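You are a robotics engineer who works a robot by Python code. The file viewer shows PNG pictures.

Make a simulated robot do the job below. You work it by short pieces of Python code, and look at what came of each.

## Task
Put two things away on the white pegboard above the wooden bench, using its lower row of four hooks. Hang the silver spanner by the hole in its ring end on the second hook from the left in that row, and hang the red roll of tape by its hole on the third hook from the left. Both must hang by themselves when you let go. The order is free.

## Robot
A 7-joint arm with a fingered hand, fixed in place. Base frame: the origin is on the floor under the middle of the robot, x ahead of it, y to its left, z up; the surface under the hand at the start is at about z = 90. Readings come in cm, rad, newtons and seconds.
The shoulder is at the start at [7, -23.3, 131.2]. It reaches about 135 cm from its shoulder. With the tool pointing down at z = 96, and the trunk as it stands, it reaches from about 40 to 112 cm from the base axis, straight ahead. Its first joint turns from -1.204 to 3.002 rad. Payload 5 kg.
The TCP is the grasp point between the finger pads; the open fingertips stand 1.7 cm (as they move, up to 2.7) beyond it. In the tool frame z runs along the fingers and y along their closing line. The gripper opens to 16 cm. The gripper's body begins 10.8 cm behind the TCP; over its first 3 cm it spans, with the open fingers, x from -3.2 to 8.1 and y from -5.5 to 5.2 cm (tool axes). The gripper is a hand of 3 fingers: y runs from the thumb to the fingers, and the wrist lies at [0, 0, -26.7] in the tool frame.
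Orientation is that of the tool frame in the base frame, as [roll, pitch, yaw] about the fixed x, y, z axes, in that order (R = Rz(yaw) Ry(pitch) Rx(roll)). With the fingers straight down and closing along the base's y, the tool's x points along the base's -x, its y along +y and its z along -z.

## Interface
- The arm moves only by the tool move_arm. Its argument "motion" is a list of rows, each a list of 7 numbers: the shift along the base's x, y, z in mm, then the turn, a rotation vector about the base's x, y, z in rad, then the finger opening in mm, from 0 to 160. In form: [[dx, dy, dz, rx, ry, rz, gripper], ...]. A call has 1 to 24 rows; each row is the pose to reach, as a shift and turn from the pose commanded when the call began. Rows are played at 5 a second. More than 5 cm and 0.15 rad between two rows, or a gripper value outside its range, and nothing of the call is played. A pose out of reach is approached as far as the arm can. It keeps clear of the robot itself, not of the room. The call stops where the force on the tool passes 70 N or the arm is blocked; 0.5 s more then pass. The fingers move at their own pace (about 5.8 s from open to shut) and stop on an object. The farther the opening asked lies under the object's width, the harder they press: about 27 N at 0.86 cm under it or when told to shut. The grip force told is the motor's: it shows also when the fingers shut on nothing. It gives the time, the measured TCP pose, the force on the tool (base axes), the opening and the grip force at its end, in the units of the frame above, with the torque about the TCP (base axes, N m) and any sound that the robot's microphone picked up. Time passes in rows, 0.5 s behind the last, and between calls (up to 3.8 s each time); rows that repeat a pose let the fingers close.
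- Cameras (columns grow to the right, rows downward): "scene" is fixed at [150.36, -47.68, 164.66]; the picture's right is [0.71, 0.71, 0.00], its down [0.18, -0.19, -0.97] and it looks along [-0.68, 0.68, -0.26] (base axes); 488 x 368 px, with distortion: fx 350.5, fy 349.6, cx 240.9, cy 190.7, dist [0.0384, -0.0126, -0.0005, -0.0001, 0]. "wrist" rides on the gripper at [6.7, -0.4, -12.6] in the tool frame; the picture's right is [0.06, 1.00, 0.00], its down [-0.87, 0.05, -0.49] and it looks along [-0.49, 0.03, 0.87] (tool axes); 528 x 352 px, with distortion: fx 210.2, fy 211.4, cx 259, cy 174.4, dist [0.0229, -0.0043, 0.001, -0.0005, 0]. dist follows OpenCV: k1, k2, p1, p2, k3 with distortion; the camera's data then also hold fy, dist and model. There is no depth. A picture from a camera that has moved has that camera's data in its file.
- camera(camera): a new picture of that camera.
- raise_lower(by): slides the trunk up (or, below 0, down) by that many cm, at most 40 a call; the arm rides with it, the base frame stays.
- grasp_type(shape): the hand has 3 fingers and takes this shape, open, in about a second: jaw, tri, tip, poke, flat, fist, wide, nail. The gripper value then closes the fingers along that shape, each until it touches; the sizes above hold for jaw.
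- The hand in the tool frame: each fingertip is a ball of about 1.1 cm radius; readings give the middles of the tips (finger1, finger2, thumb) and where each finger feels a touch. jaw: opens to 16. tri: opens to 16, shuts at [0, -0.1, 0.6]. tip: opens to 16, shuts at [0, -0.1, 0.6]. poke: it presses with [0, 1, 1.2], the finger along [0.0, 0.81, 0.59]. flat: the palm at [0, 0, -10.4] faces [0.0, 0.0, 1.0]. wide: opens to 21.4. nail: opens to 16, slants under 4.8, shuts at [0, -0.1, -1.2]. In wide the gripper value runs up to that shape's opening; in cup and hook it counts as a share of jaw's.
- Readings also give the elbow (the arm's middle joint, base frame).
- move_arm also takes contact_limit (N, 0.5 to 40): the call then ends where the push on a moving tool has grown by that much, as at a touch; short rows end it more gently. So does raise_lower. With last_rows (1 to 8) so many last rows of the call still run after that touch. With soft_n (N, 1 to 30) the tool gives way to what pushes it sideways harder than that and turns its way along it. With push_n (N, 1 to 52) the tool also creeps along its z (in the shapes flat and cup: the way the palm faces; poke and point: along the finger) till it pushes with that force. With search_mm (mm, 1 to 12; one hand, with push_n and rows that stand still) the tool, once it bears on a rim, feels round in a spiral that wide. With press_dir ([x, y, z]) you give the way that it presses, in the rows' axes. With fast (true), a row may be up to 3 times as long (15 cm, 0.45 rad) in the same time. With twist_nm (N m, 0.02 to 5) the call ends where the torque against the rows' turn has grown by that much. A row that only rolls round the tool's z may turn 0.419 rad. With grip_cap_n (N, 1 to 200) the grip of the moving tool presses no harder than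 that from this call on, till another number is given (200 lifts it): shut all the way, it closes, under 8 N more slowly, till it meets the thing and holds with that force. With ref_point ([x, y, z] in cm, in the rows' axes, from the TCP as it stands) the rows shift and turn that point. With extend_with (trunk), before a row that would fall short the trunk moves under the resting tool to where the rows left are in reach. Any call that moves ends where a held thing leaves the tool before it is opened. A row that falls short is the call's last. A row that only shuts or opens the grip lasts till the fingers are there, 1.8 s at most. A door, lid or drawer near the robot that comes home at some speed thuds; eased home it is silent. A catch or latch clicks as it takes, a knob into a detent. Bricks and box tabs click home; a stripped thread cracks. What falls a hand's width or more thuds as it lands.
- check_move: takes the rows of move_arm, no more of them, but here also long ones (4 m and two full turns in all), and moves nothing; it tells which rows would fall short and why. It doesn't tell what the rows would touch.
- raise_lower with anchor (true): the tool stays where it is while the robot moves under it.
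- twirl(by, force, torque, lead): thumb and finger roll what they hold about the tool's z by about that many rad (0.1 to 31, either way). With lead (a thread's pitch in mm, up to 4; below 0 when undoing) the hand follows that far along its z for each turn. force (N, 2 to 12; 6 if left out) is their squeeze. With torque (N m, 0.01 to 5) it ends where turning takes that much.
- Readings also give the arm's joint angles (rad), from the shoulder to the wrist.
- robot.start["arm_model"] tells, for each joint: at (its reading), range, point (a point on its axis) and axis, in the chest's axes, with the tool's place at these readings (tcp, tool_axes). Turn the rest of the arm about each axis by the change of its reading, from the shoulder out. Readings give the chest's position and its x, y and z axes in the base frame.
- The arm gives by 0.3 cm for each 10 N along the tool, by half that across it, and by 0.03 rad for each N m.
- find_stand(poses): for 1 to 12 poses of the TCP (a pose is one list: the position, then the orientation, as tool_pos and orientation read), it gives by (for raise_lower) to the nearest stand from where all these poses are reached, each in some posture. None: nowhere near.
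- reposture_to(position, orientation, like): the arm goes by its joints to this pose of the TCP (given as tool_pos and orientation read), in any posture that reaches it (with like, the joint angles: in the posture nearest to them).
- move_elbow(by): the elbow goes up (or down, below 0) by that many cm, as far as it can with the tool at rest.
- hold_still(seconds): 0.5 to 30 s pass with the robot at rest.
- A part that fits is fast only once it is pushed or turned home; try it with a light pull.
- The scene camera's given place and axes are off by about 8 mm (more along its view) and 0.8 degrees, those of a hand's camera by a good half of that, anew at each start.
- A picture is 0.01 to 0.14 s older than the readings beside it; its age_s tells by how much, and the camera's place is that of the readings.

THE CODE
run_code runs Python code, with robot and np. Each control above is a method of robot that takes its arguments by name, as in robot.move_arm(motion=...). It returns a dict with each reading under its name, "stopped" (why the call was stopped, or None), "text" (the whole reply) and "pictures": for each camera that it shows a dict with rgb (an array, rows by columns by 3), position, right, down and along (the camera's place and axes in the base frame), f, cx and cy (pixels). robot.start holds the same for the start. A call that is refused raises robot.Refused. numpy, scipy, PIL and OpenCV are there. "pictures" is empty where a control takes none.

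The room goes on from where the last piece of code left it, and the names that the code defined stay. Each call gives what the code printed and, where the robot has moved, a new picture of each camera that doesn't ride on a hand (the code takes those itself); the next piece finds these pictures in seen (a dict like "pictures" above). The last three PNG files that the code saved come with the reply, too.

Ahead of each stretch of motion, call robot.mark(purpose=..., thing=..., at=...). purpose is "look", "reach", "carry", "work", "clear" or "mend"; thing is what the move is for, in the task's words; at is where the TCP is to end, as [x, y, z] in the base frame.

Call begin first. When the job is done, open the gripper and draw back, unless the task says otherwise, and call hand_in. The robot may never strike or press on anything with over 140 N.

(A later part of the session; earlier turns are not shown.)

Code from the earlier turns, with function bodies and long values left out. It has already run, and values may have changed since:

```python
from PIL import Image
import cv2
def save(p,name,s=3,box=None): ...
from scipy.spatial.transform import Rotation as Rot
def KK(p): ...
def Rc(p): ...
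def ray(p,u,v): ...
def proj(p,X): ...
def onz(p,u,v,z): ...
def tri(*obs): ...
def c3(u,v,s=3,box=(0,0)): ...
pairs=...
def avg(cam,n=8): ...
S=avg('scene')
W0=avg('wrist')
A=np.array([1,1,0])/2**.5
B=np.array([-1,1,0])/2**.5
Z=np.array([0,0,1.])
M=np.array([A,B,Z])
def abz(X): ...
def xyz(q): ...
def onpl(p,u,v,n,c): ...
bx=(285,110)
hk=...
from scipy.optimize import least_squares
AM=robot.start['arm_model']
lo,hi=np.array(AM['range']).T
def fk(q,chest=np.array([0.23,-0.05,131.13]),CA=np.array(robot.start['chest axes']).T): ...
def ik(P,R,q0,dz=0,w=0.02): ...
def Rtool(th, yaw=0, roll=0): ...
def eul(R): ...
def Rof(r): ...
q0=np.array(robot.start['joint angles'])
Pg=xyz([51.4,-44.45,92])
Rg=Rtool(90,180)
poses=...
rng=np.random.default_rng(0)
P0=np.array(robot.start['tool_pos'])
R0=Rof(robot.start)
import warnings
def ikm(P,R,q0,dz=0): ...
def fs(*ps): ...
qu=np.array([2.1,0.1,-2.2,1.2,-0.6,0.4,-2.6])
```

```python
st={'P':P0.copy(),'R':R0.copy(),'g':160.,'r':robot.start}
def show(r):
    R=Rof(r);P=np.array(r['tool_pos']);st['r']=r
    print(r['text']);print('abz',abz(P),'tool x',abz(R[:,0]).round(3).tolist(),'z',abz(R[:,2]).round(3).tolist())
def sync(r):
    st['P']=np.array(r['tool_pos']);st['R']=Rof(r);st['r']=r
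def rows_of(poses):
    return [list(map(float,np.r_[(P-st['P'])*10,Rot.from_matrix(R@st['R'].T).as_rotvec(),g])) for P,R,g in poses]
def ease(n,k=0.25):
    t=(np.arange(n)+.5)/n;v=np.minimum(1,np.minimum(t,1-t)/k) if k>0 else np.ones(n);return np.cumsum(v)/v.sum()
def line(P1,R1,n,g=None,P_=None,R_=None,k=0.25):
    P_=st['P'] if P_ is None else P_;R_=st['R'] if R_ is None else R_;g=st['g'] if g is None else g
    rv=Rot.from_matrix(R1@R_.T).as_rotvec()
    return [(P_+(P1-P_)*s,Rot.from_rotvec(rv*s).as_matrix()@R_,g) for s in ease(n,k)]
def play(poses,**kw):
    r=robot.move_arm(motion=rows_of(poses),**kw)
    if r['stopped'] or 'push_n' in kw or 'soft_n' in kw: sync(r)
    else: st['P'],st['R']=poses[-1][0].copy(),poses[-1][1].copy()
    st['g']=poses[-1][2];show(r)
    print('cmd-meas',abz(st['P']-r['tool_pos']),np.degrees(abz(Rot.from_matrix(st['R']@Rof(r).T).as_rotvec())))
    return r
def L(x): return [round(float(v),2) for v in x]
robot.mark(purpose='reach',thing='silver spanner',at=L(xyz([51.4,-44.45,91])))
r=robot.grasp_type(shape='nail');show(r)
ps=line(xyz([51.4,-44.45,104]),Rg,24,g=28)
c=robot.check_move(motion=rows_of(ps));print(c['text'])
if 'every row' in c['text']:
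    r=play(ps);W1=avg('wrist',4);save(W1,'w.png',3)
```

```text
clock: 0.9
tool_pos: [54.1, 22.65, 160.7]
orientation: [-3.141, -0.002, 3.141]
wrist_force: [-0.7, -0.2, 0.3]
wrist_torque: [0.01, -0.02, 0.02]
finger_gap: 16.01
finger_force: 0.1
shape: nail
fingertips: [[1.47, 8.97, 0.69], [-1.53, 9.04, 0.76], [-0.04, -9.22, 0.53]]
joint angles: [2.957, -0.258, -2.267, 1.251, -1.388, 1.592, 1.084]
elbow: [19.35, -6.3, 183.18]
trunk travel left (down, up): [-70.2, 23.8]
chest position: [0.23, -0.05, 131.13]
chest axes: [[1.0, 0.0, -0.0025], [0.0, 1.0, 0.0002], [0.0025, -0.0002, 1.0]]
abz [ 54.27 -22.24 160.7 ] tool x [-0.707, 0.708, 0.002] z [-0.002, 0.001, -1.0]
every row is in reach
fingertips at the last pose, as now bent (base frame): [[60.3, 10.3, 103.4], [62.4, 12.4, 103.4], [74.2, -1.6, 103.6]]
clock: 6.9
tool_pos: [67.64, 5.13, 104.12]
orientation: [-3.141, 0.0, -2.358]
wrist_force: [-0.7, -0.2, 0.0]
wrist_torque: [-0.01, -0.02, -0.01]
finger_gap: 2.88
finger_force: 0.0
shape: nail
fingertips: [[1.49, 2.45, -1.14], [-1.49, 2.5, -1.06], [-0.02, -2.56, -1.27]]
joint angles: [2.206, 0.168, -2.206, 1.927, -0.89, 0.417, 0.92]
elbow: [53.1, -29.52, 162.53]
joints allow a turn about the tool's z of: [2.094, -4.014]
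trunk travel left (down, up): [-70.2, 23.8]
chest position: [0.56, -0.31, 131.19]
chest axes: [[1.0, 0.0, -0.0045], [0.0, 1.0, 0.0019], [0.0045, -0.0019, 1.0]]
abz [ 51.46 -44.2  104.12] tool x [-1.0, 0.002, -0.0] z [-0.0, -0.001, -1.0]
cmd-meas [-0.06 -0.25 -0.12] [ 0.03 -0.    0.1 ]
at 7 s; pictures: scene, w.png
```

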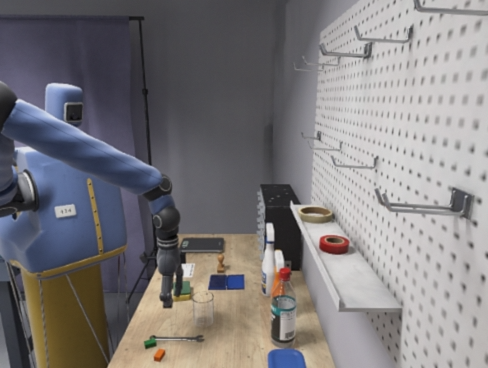

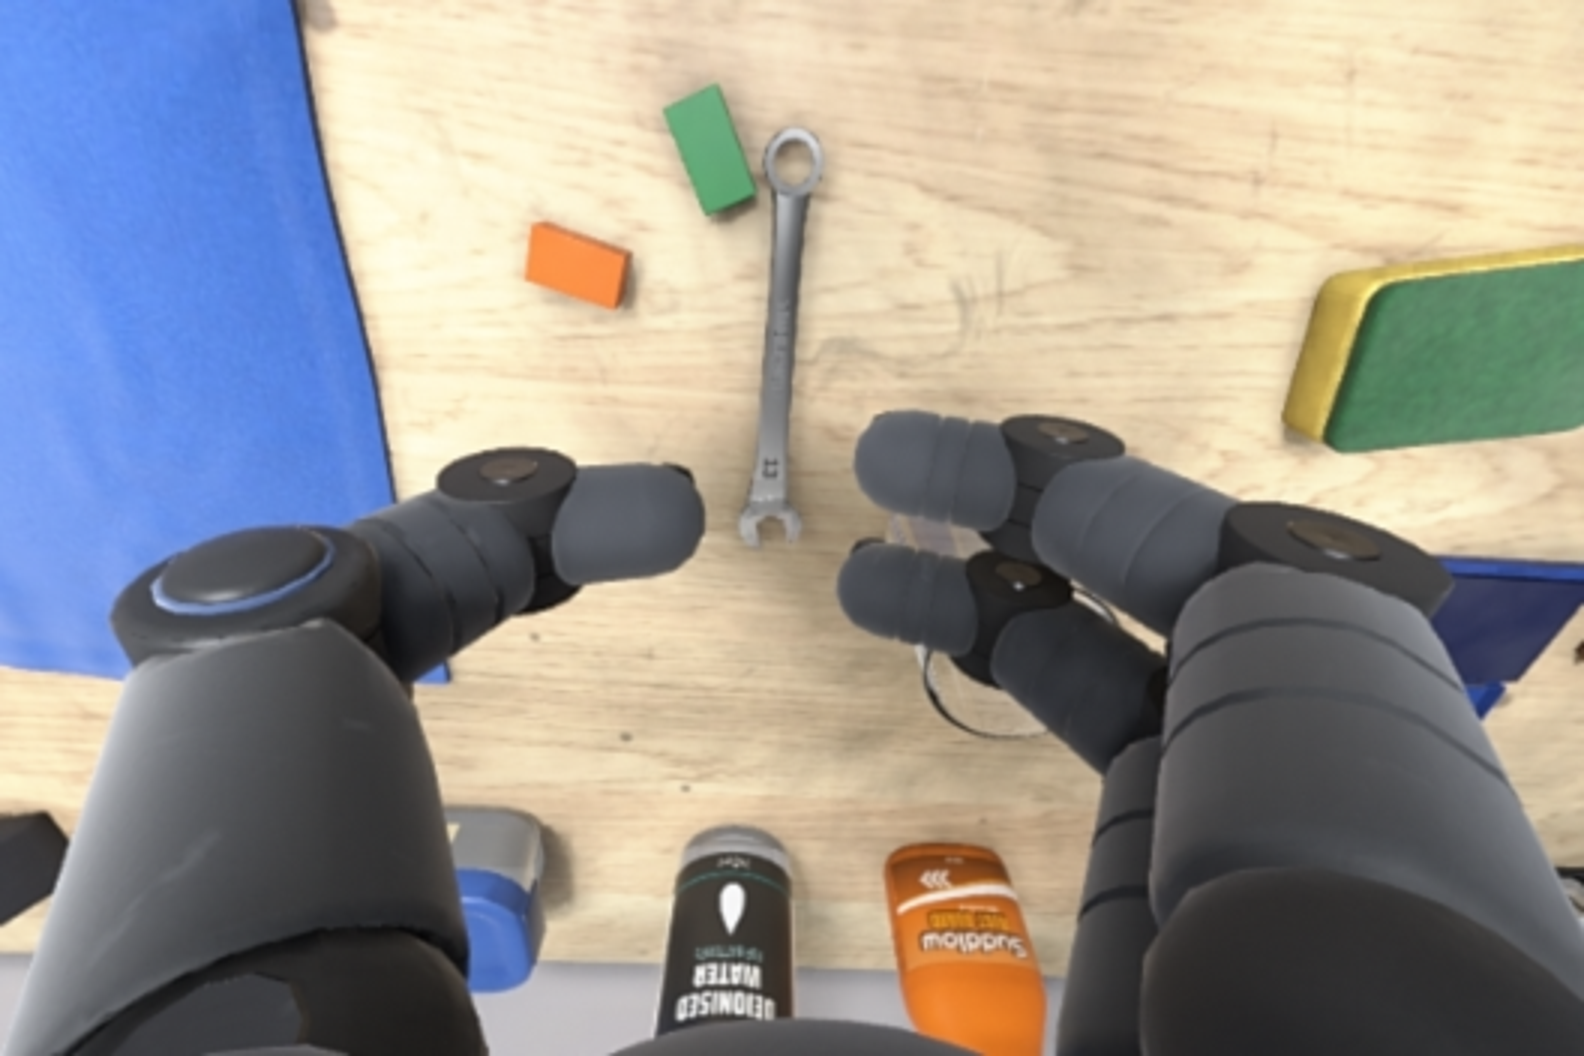

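```python
S1=avg('scene',6)
r1=st['r']
print({k:v for k,v in W1.items() if k!='rgb'})
for n,q in dict(ring=(793,160),rl=(764,160),rr=(823,162),hl=(776,160),hr=(811,162),s1l=(773,240),s1r=(803,240),s2l=(761,420),s2r=(789,420),op=(770,527)).items(): print(n,abz(onz(W1,*c3(*q),90.5)))
X,e=tri((S,*c3(459,1013)),(W1,*c3(793,160)));print(abz(X),e)
X,e=tri((S,*c3(478,1060)),(W1,*c3(577,265)));print(abz(X),e)
def overlay(p,pts,name,s=6,box=None,rad=None):
    box=box or (0,0,p['rgb'].shape[1],p['rgb'].shape[0])
    im=Image.fromarray(p['rgb']).crop(box);im=np.array(im.resize((im.width*s,im.height*s),Image.BICUBIC))
    for X in pts:
        u=proj(p,X)[0];c=(int((u[0]-box[0]+.5)*s),int((u[1]-box[1]+.5)*s));cv2.circle(im,c,2,(255,0,0),-1)
        if rad: cv2.circle(im,c,int(rad*p['f']*s/((X-p['position'])@p['along'])),(0,255,0),1)
    Image.fromarray(im).save(name)
tips=[np.array(r1['tool_pos'])+Rof(r1)@np.array(t) for t in r1['fingertips']]
overlay(W1,tips,'w.png',8,(170,120,350,230),1.1)
overlay(S1,tips,'s.png',12,(135,260,225,368),1.1)
```

```text
{'position': array([ 63.21,   0.09, 116.62]), 'right': array([-0.75,  0.66, -0.  ]), 'down': array([0.58, 0.65, 0.49]), 'along': array([ 0.33,  0.37, -0.87]), 'f': 210.2, 'cx': 259.0, 'cy': 174.4, 'fy': 211.4, 'dist': array([ 0.02, -0.  ,  0.  , -0.  ,  0.  ]), 'model': 'radial', 'age_s': 0.142}
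ring [ 44.6  -44.14  90.5 ]
rl [ 44.66 -45.18  90.5 ]
rr [ 44.6  -43.07  90.5 ]
hl [ 44.64 -44.75  90.5 ]
hr [ 44.62 -43.5   90.5 ]
s1l [ 47.23 -44.71  90.5 ]
s1r [ 47.16 -43.58  90.5 ]
s2l [ 54.36 -44.83  90.5 ]
s2r [ 54.29 -43.62  90.5 ]
op [ 59.66 -44.16  90.5 ]
[ 44.75 -44.1   90.36] [0.15, 0.15]
[ 48.6  -51.99  91.1 ] [0.12, 0.12]
at 7 s; pictures: w.png, s.png
```

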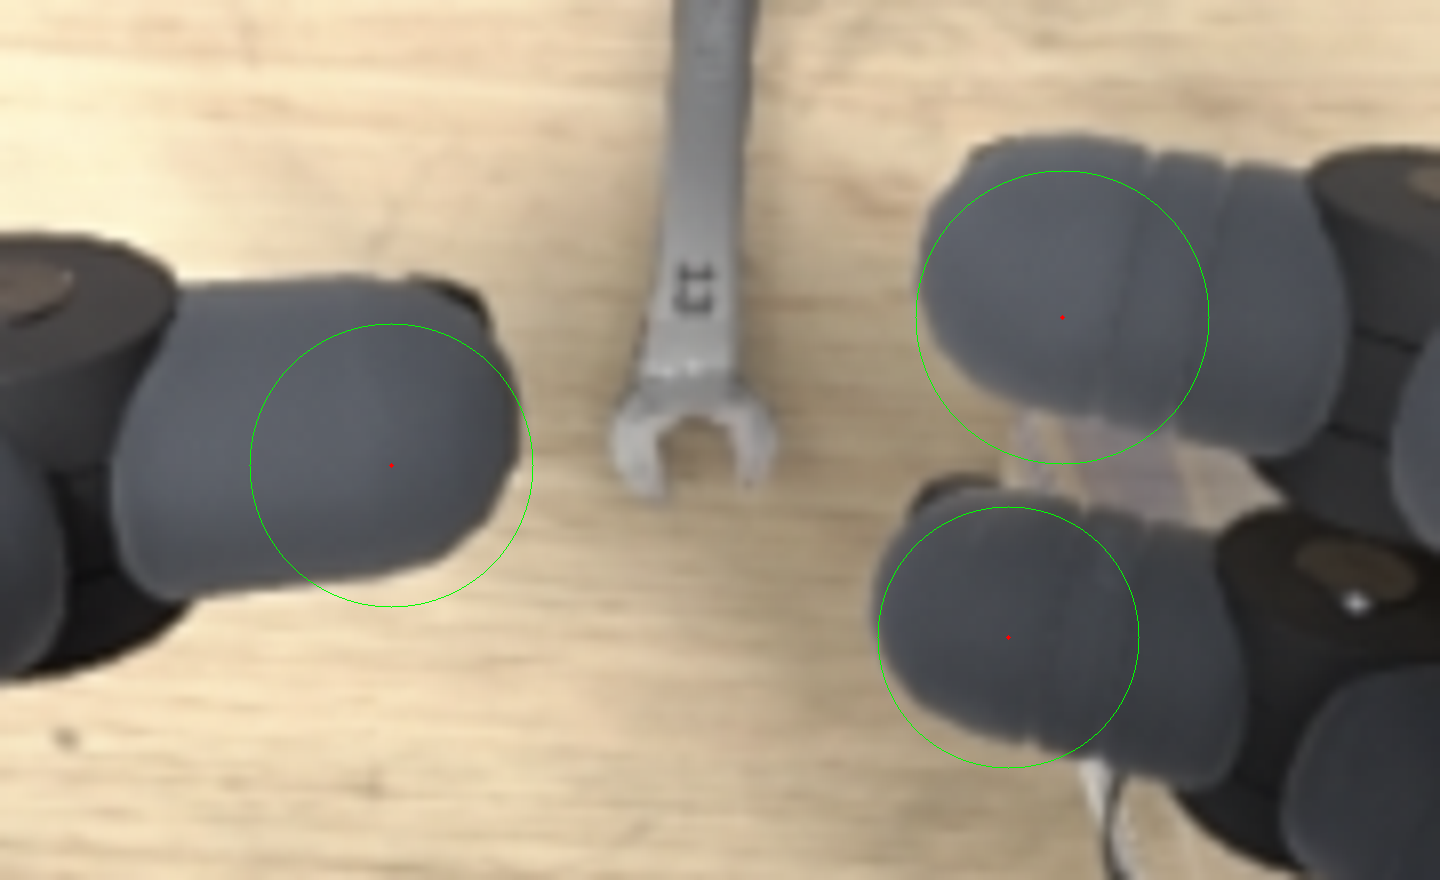

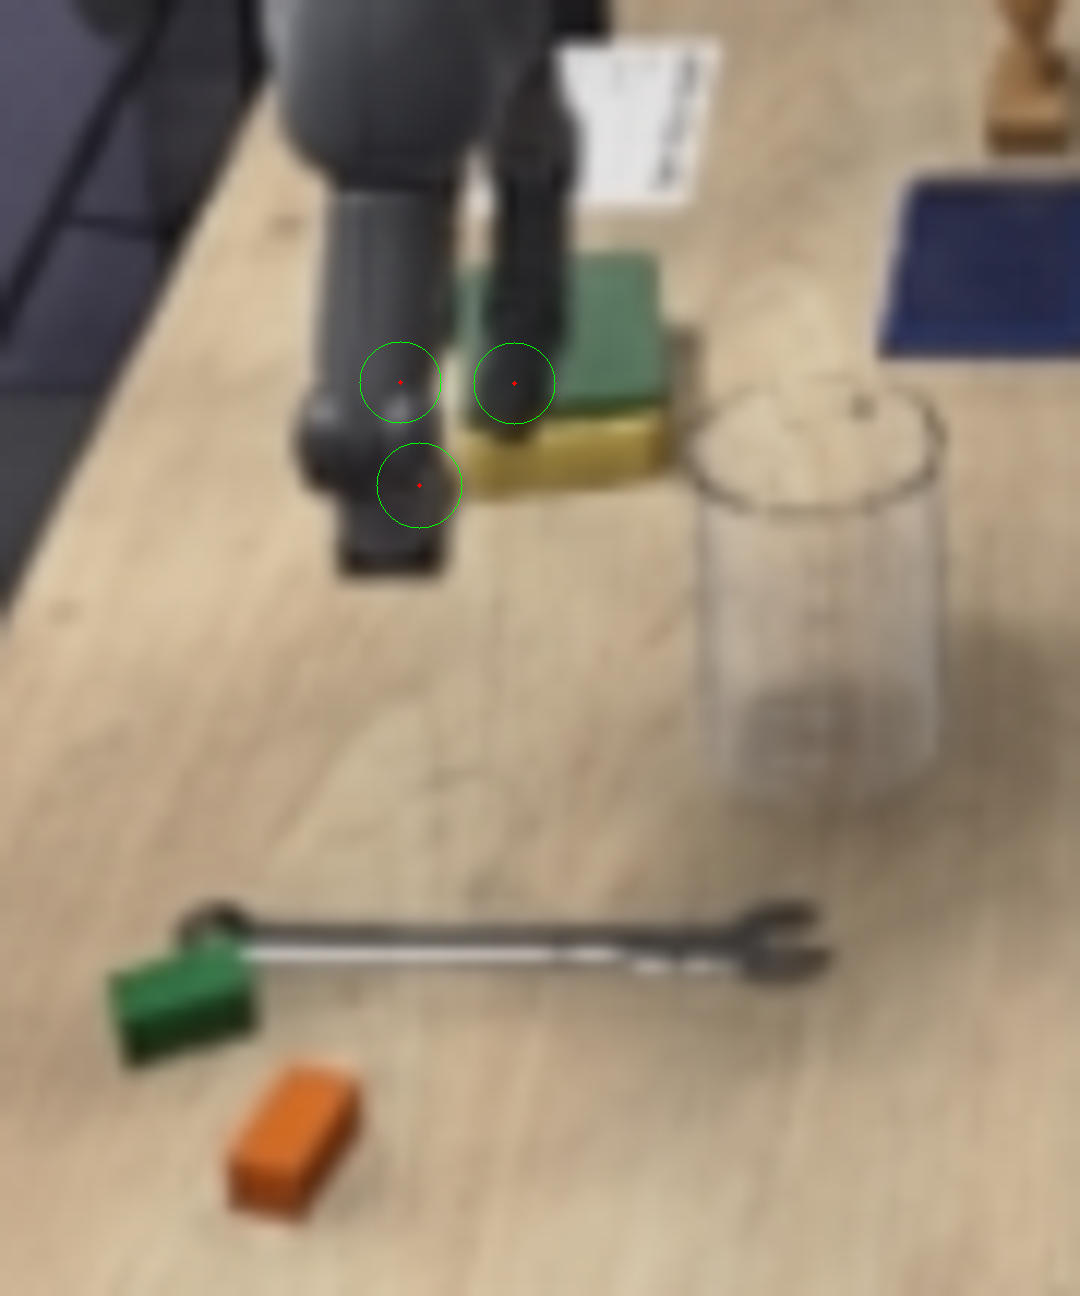

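```python
robot.mark(purpose='reach',thing='silver spanner',at=L(xyz([51.2,-44.15,90.2])))
def rel(d): return st['P']+xyz(d)
def toward(q): return st['P']+xyz(q)-np.array(st['r']['tool_pos'])
r=play(line(toward([51.2,-44.13,91.6]),Rg,8,g=23))
W2=avg('wrist',4);save(W2,'w.png',3)
save(avg('scene',3),'s.png',10,(130,260,230,368))
```

```text
clock: 8.9
tool_pos: [67.44, 4.81, 91.41]
orientation: [-3.141, 0.0, -2.358]
wrist_force: [0.4, 0.6, 0.0]
wrist_torque: [-0.02, -0.03, 0.0]
finger_gap: 2.31
finger_force: 0.1
shape: nail
fingertips: [[1.56, 2.21, -1.15], [-1.53, 2.17, -1.19], [0.0, -2.35, -1.28]]
joint angles: [2.009, 0.155, -2.231, 1.904, -0.894, 0.229, 0.899]
elbow: [58.66, -29.05, 153.02]
joints allow a turn about the tool's z of: [2.269, -4.014]
trunk travel left (down, up): [-70.2, 23.8]
chest position: [0.61, -0.32, 131.15]
chest axes: [[1.0, 0.0, -0.0049], [0.0, 1.0, 0.002], [0.0049, -0.002, 1.0]]
abz [ 51.09 -44.29  91.41] tool x [-1.0, 0.002, -0.0] z [-0.0, -0.001, -1.0]
cmd-meas [ 0.06 -0.09  0.07] [ 0.03 -0.    0.1 ]
at 9 s; pictures: scene, w.png, s.png
```

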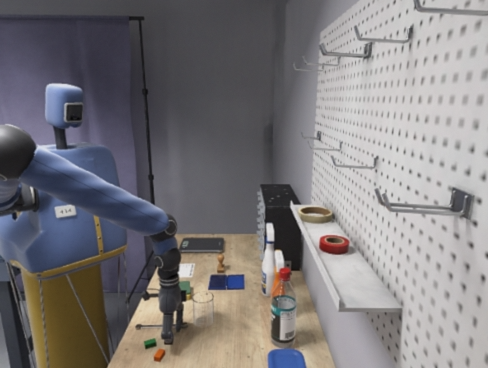

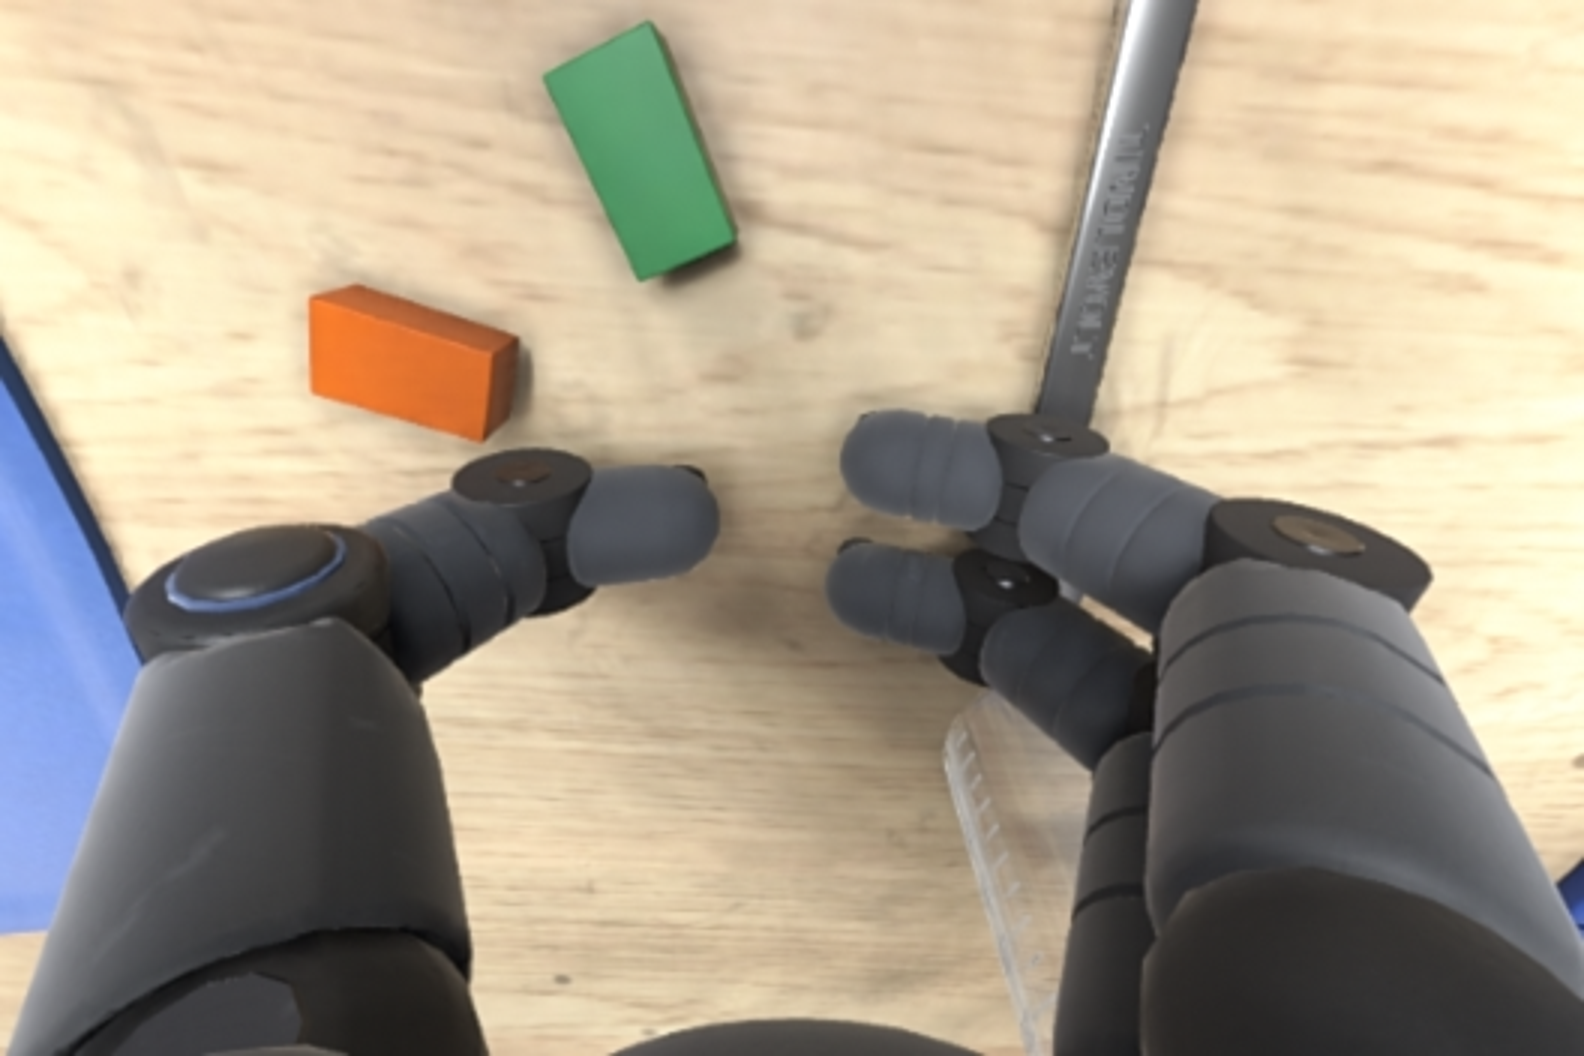

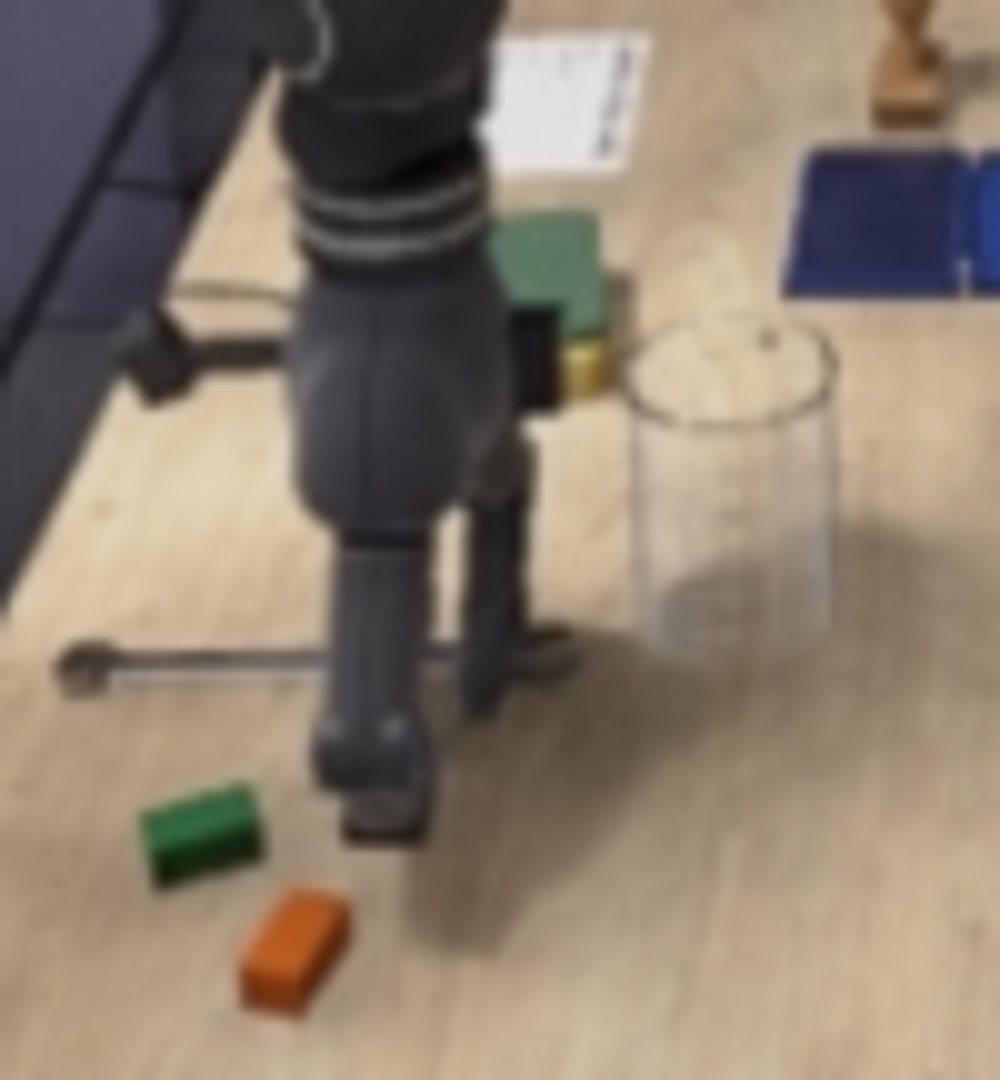

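```python
W2b=avg('wrist',4);S2=avg('scene',6)
print(np.abs(W2b['rgb'].astype(float)-W2['rgb']).mean())
for n,q in dict(l0=(1130,5),r0=(1196,5),l1=(1083,210),r1=(1143,210),l2=(1040,390),r2=(1097,390)).items(): print(n,abz(onz(W2,*c3(*q),90.25)))
for n,q in dict(ring=(87,664),tipfar=(570,632),tipnear=(578,657)).items(): print(n,abz(onz(S2,*c3(*q,10,(130,260)),90.4)))
for n,q in dict(ring=(217,628),tipfar=(818,610),tipnear=(830,657)).items(): print('old',n,abz(onz(S2,*c3(*q,12,(135,285)),90.4)))
for a,b in [((664,108),(543,77)),((716,84),(649,19)),((707,215),(640,281)),((756,193),(736,237)),((526,279),(311,393)),((616,309),(484,441))]:
    X,e=tri((W1,*c3(*a)),(W2,*c3(*b)));print(abz(X),e)
d=np.abs(S2['rgb'].astype(float)-S1['rgb']).clip(0,85)*3
save(np.hstack([S2['rgb'],d.astype(np.uint8)]),'s.png',2)
```

```text
3.592483786730946
l0 [ 41.8  -38.93  90.25]
r0 [ 41.75 -37.81  90.25]
l1 [ 44.9  -38.78  90.25]
r1 [ 44.84 -37.62  90.25]
l2 [ 48.49 -38.66  90.25]
r2 [ 48.42 -37.39  90.25]
ring [ 38.75 -38.38  90.4 ]
tipfar [ 54.54 -36.86  90.4 ]
tipnear [ 55.01 -38.19  90.4 ]
old ring [ 44.84 -43.89  90.4 ]
old tipfar [ 60.66 -43.33  90.4 ]
old tipnear [ 61.17 -45.19  90.4 ]
[ 43.51 -48.4   92.47] [0.06, 0.06]
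[ 42.76 -46.76  92.52] [0.03, 0.03]
[ 46.36 -47.03  92.68] [0.05, 0.05]
[ 45.64 -45.43  91.86] [0.06, 0.06]
[ 48.94 -53.68  91.99] [0.03, 0.03]
[ 49.77 -50.51  91.95] [0.05, 0.05]
at 9 s; pictures: s.png
```

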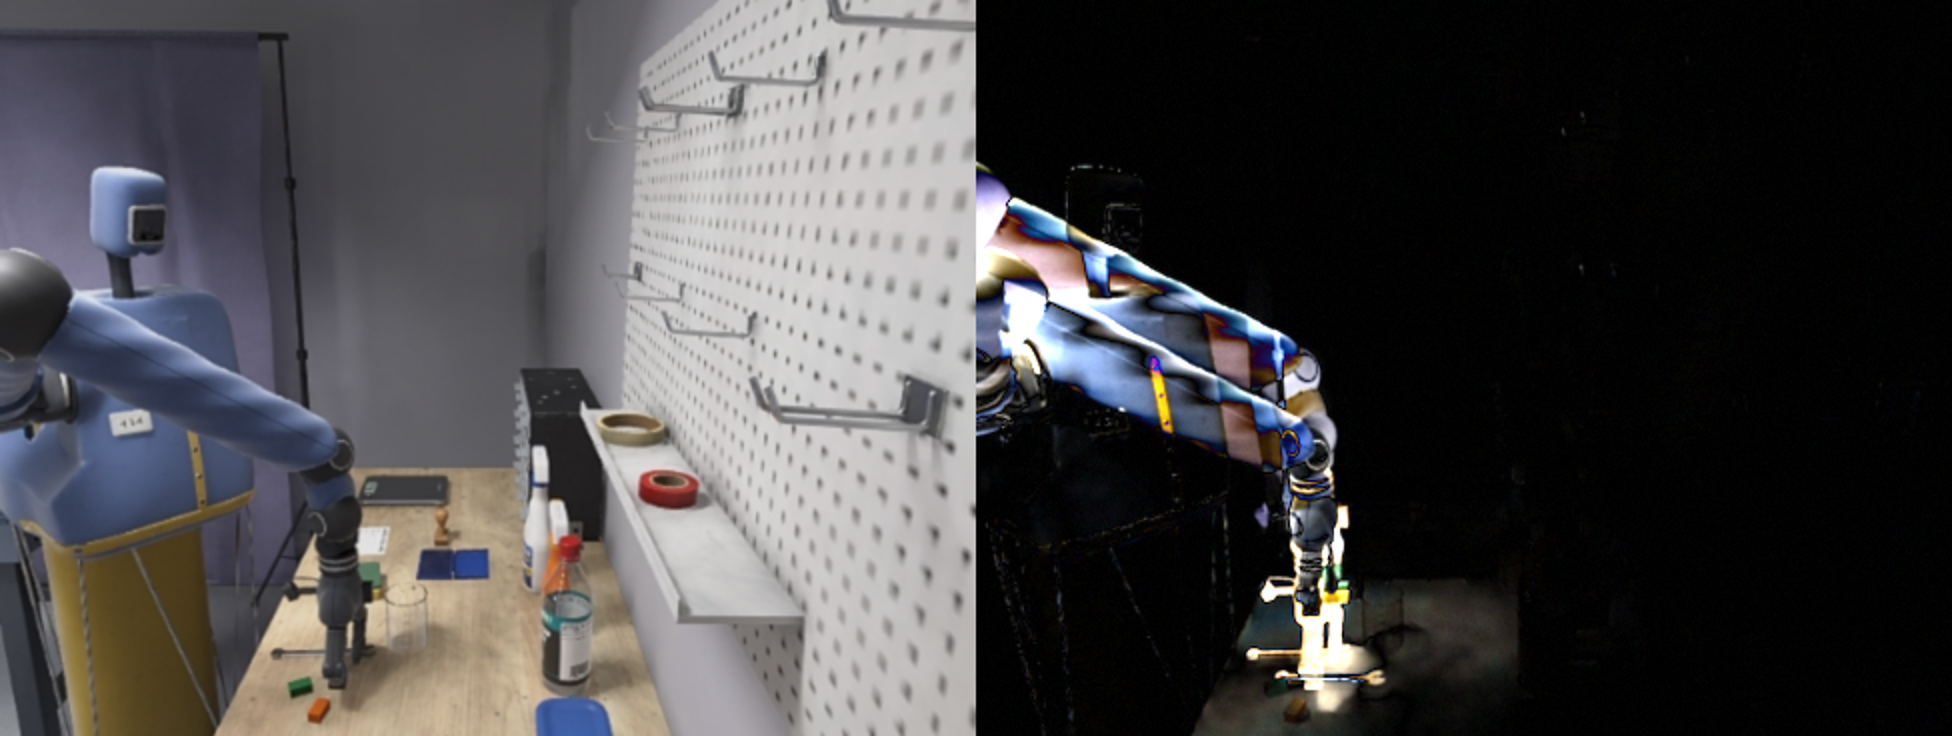

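```python
robot.mark(purpose='reach',thing='silver spanner',at=L(xyz([45.1,-38.2,90.2])))
def bez(ctrl,R1,n,g=None,k=0.25):
    ctrl=[st['P']]+list(ctrl);g=st['g'] if g is None else g
    rv=Rot.from_matrix(R1@st['R'].T).as_rotvec();out=[]
    for s in ease(n,k):
        c=np.array(ctrl)
        while len(c)>1: c=c[:-1]*(1-s)+c[1:]*s
        out.append((c[0],Rot.from_rotvec(rv*s).as_matrix()@st['R'],g))
    return out
Rg=Rtool(90,183)
r=play(bez([rel([0,0,4]),xyz([45.1,-38.3,96]),xyz([45.1,-38.3,92.3])],Rg,8))
W3=avg('wrist',4);save(W3,'w.png',3)
save(avg('scene',3),'s.png',10,(130,260,230,368))
```

```text
clock: 10.8
tool_pos: [59.0, 4.77, 92.36]
orientation: [-3.14, 0.005, -2.309]
wrist_force: [-0.2, -0.2, -0.8]
wrist_torque: [-0.01, -0.01, -0.03]
finger_gap: 2.31
finger_force: 0.1
shape: nail
fingertips: [[1.56, 2.21, -1.15], [-1.53, 2.17, -1.19], [0.0, -2.35, -1.28]]
joint angles: [2.04, 0.161, -2.192, 2.091, -0.894, 0.15, 1.004]
elbow: [58.13, -29.06, 154.35]
joints allow a turn about the tool's z of: [2.094, -4.014]
trunk travel left (down, up): [-70.2, 23.8]
chest position: [0.6, -0.26, 130.91]
chest axes: [[1.0, 0.0, -0.0046], [0.0001, 1.0, 0.0019], [0.0046, -0.0019, 1.0]]
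abz [ 45.09 -38.35  92.36] tool x [-0.999, -0.047, -0.005] z [0.005, -0.001, -1.0]
cmd-meas [ 0.01  0.05 -0.06] [0.08 0.29 0.3 ]
at 11 s; pictures: scene, w.png, s.png
```

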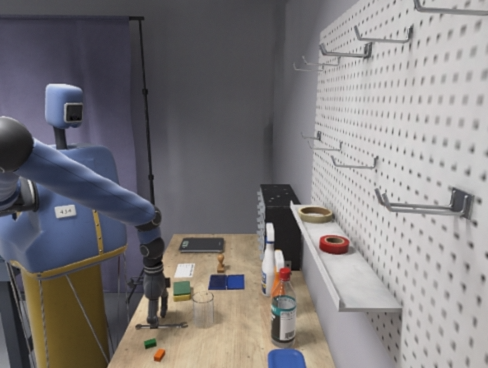

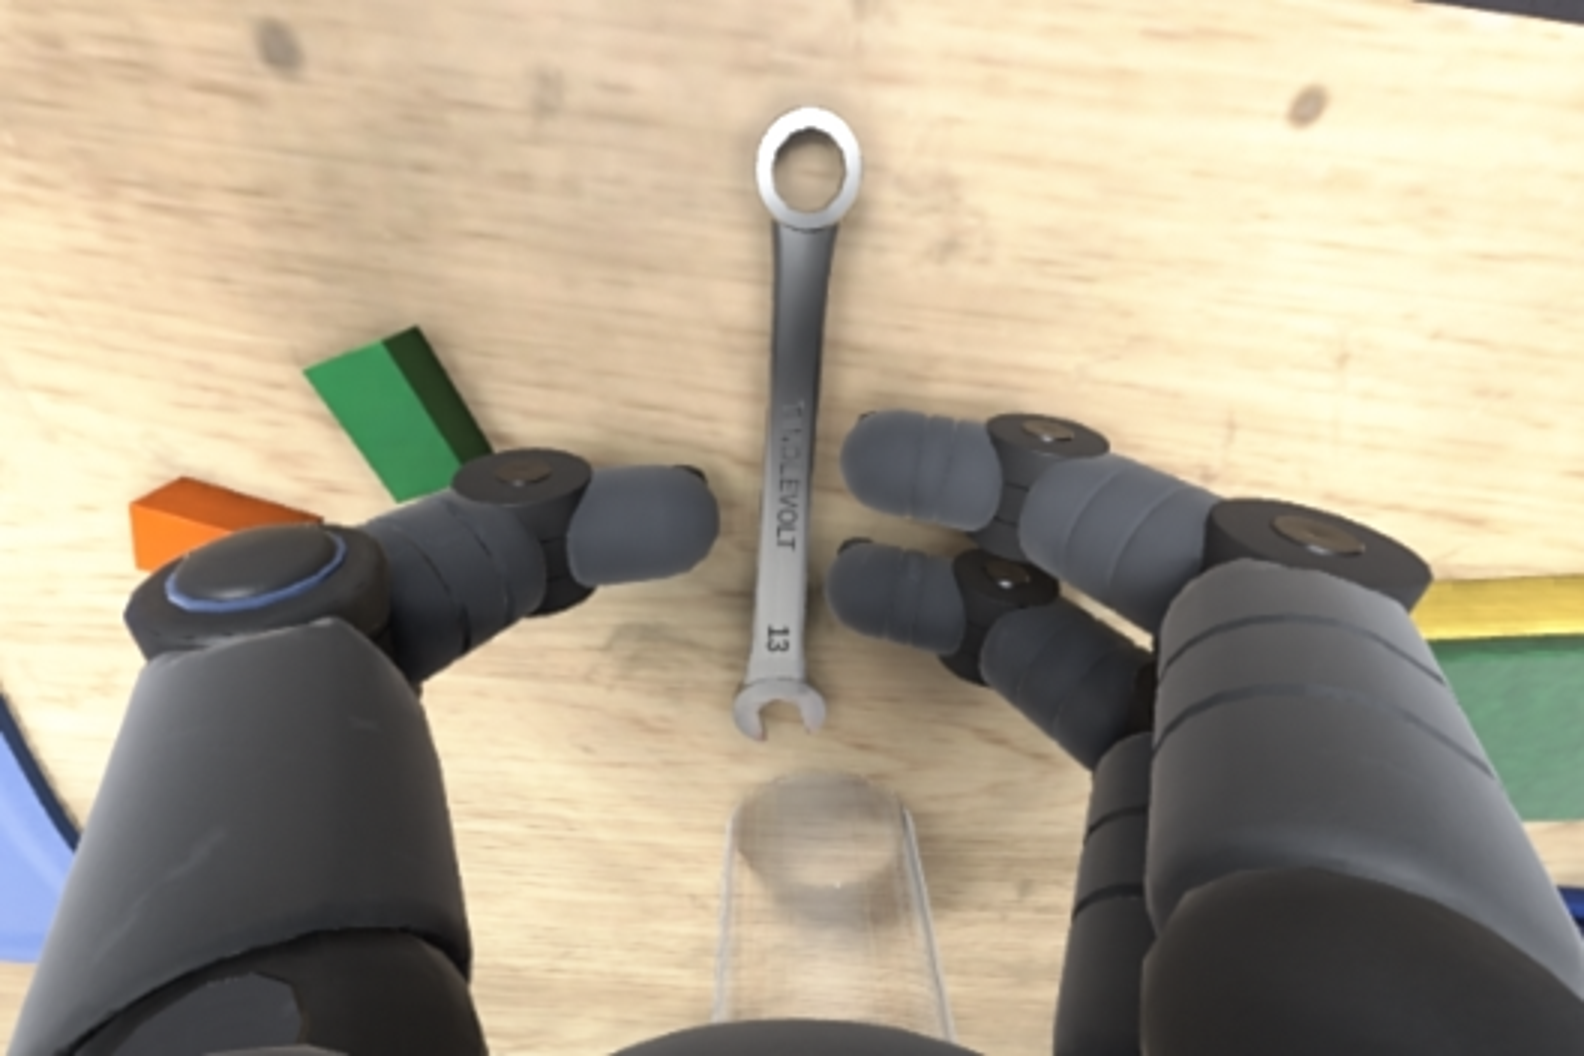

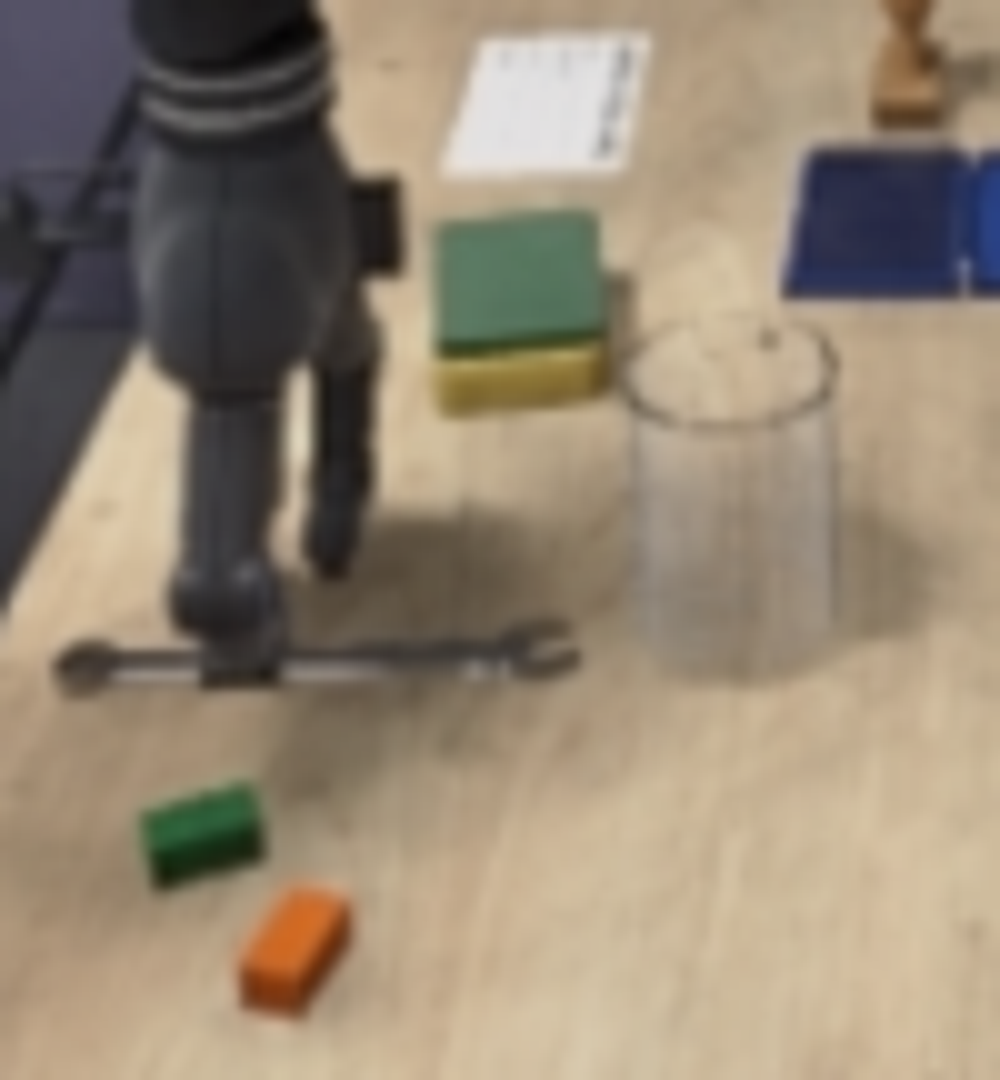

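```python
for n,q in dict(ring=(808,170),a=(798,300),b=(786,520),c=(778,650)).items(): print(n,abz(onz(W3,*c3(*q),90.4)))
X,e=tri((W2,*c3(543,77)),(W3,*c3(304,371)));print(abz(X),e)
ps=[(rel([0,0.15,-d]),Rg,23) for d in (0.5,1.0,1.3,1.5,1.7,1.9,2.1,2.3,2.5,2.7,2.9)]
r=play(ps,contact_limit=3)
W4=avg('wrist',2);save(W4,'w.png',2)
```

```text
ring [ 38.52 -38.44  90.4 ]
a [ 41.02 -38.33  90.4 ]
b [ 46.61 -37.94  90.4 ]
c [ 51.08 -37.66  90.4 ]
[ 43.48 -48.69  91.64] [0.04, 0.04]
clock: 13.7
tool_pos: [58.8, 5.02, 89.82]
orientation: [-3.14, 0.005, -2.309]
wrist_force: [-0.1, 0.7, 1.0]
wrist_torque: [0.0, 0.0, -0.03]
finger_gap: 2.3
finger_force: 0.1
shape: nail
fingertips: [[1.56, 2.21, -1.15], [-1.53, 2.17, -1.19], [0.0, -2.35, -1.28]]
touch: [[1.72, 1.95, -0.06], [-1.32, 2.01, -0.08], -]
joint angles: [1.998, 0.15, -2.204, 2.077, -0.89, 0.113, 0.998]
elbow: [58.96, -28.85, 152.52]
joints allow a turn about the tool's z of: [2.094, -4.014]
trunk travel left (down, up): [-70.1, 23.9]
chest position: [0.59, -0.26, 130.91]
chest axes: [[1.0, 0.0, -0.0045], [0.0, 1.0, 0.0019], [0.0045, -0.0019, 1.0]]
stopped in row 11: the force on the tool changed by as much as was asked; the commanded pose now lies on the row's line, as far along as the tool got
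abz [ 45.13 -38.03  89.82] tool x [-0.999, -0.047, -0.005] z [0.005, -0.001, -1.0]
cmd-meas [0. 0. 0.] [0. 0. 0.]
at 14 s; pictures: scene, w.png
```

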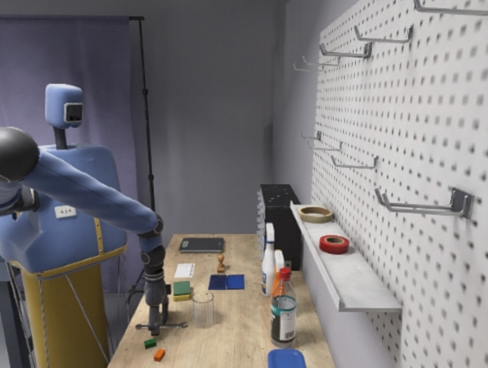

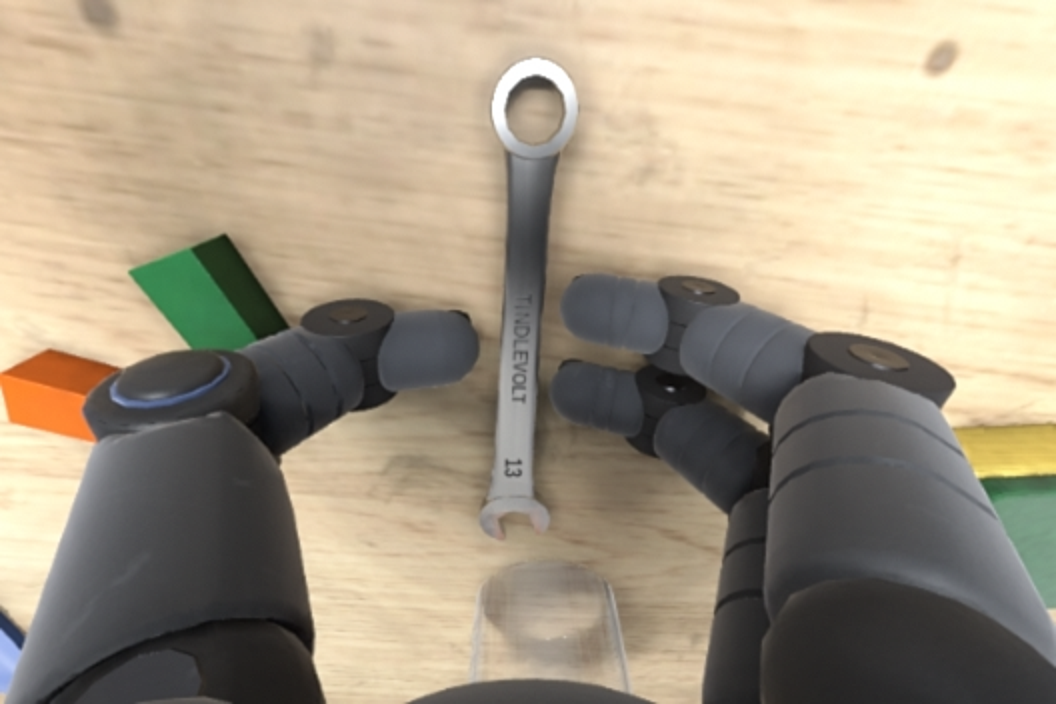

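```python
r=play([(st['P'],st['R'],0)]*6,grip_cap_n=5,push_n=3)
W5=avg('wrist',2);save(W5,'w.png',3)
```

```text
clock: 15.8
tool_pos: [58.74, 4.98, 89.9]
orientation: [-3.14, 0.005, -2.307]
wrist_force: [-0.4, -0.2, 3.4]
mean force: [-0.07, -0.31, 3.41]
wrist_torque: [0.0, 0.02, 0.02]
finger_gap: 0.68
finger_force: 4.6
shape: nail
fingertips: [[1.56, 1.3, -1.18], [-1.51, 1.28, -1.14], [0.02, -1.68, -1.24]]
touch: [[1.52, 0.49, -0.54], [-1.52, 0.64, -0.62], [0.01, -0.82, -0.64]]
joint angles: [1.998, 0.15, -2.204, 2.079, -0.89, 0.113, 0.998]
elbow: [58.96, -28.85, 152.52]
joints allow a turn about the tool's z of: [2.094, -4.014]
trunk travel left (down, up): [-70.1, 23.9]
chest position: [0.57, -0.27, 130.91]
chest axes: [[1.0, 0.0, -0.0044], [0.0, 1.0, 0.002], [0.0044, -0.002, 1.0]]
abz [ 45.06 -38.01  89.9 ] tool x [-0.999, -0.049, -0.005] z [0.005, -0.001, -1.0]
cmd-meas [0. 0. 0.] [0. 0. 0.]
at 16 s; pictures: scene, w.png
```

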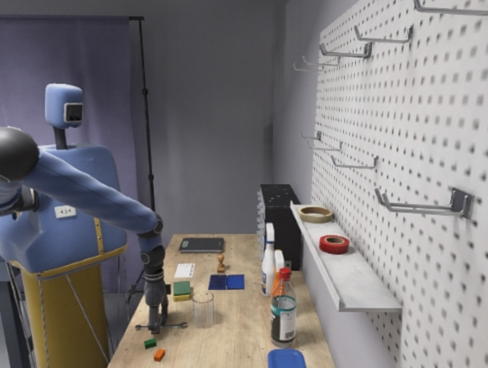

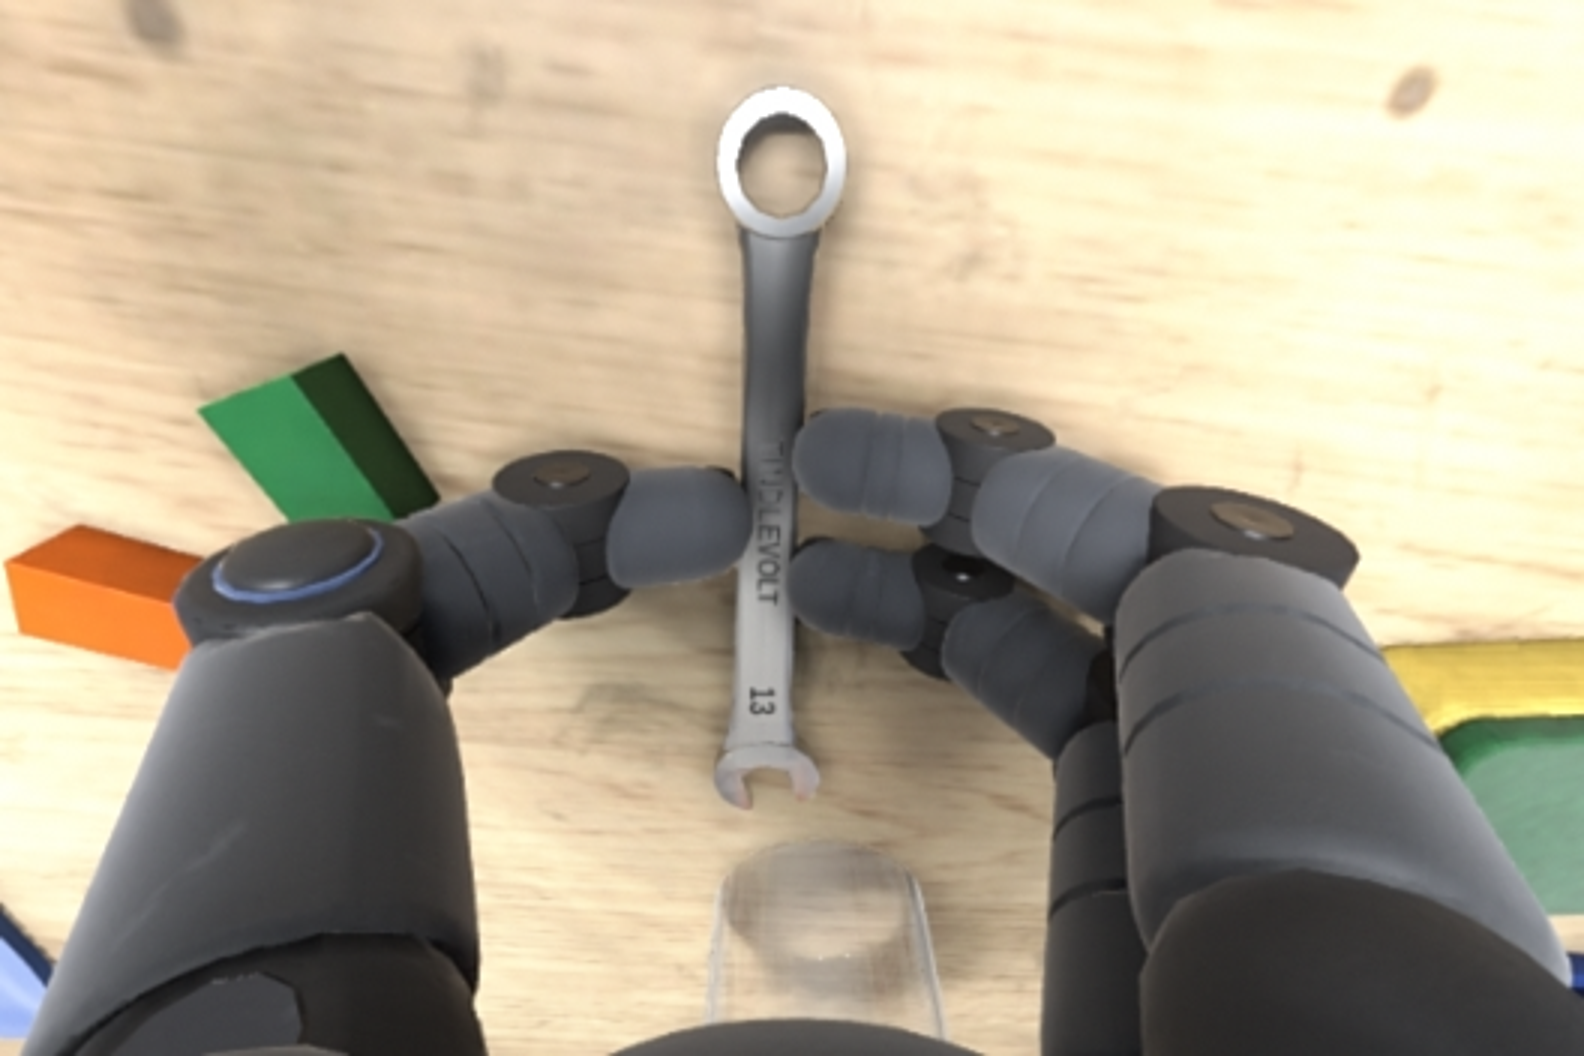

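```python
robot.mark(purpose='carry',thing='silver spanner',at=L(xyz([91,-55.8,146])))
r=play([(rel([0,0,d]),st['R'],0) for d in (0.5,1.3,2.1,2.9,3.7)],grip_cap_n=8)
W6=avg('wrist',2);save(W6,'w.png',3)
```

```text
clock: 17.3
tool_pos: [58.81, 4.9, 93.52]
orientation: [-3.14, 0.005, -2.307]
wrist_force: [-0.5, -0.1, 0.2]
wrist_torque: [-0.01, 0.02, 0.0]
finger_gap: 0.38
finger_force: 7.9
shape: nail
fingertips: [[1.47, 1.23, -1.12], [-1.46, 1.26, -1.08], [0.02, -1.58, -1.3]]
touch: [[1.32, 0.47, -0.2], [-1.63, 0.48, -0.24], [-0.21, -0.84, -0.23]]
joint angles: [2.044, 0.171, -2.168, 2.094, -0.916, 0.164, 1.004]
elbow: [57.58, -29.76, 154.99]
joints allow a turn about the tool's z of: [2.094, -4.014]
trunk travel left (down, up): [-70.1, 23.9]
chest position: [0.58, -0.27, 130.91]
chest axes: [[1.0, 0.0, -0.0044], [0.0, 1.0, 0.002], [0.0044, -0.002, 1.0]]
abz [ 45.05 -38.12  93.52] tool x [-0.999, -0.049, -0.005] z [0.005, -0.001, -1.0]
cmd-meas [0.01 0.11 0.08] [0. 0. 0.]
at 17 s; pictures: scene, w.png
```

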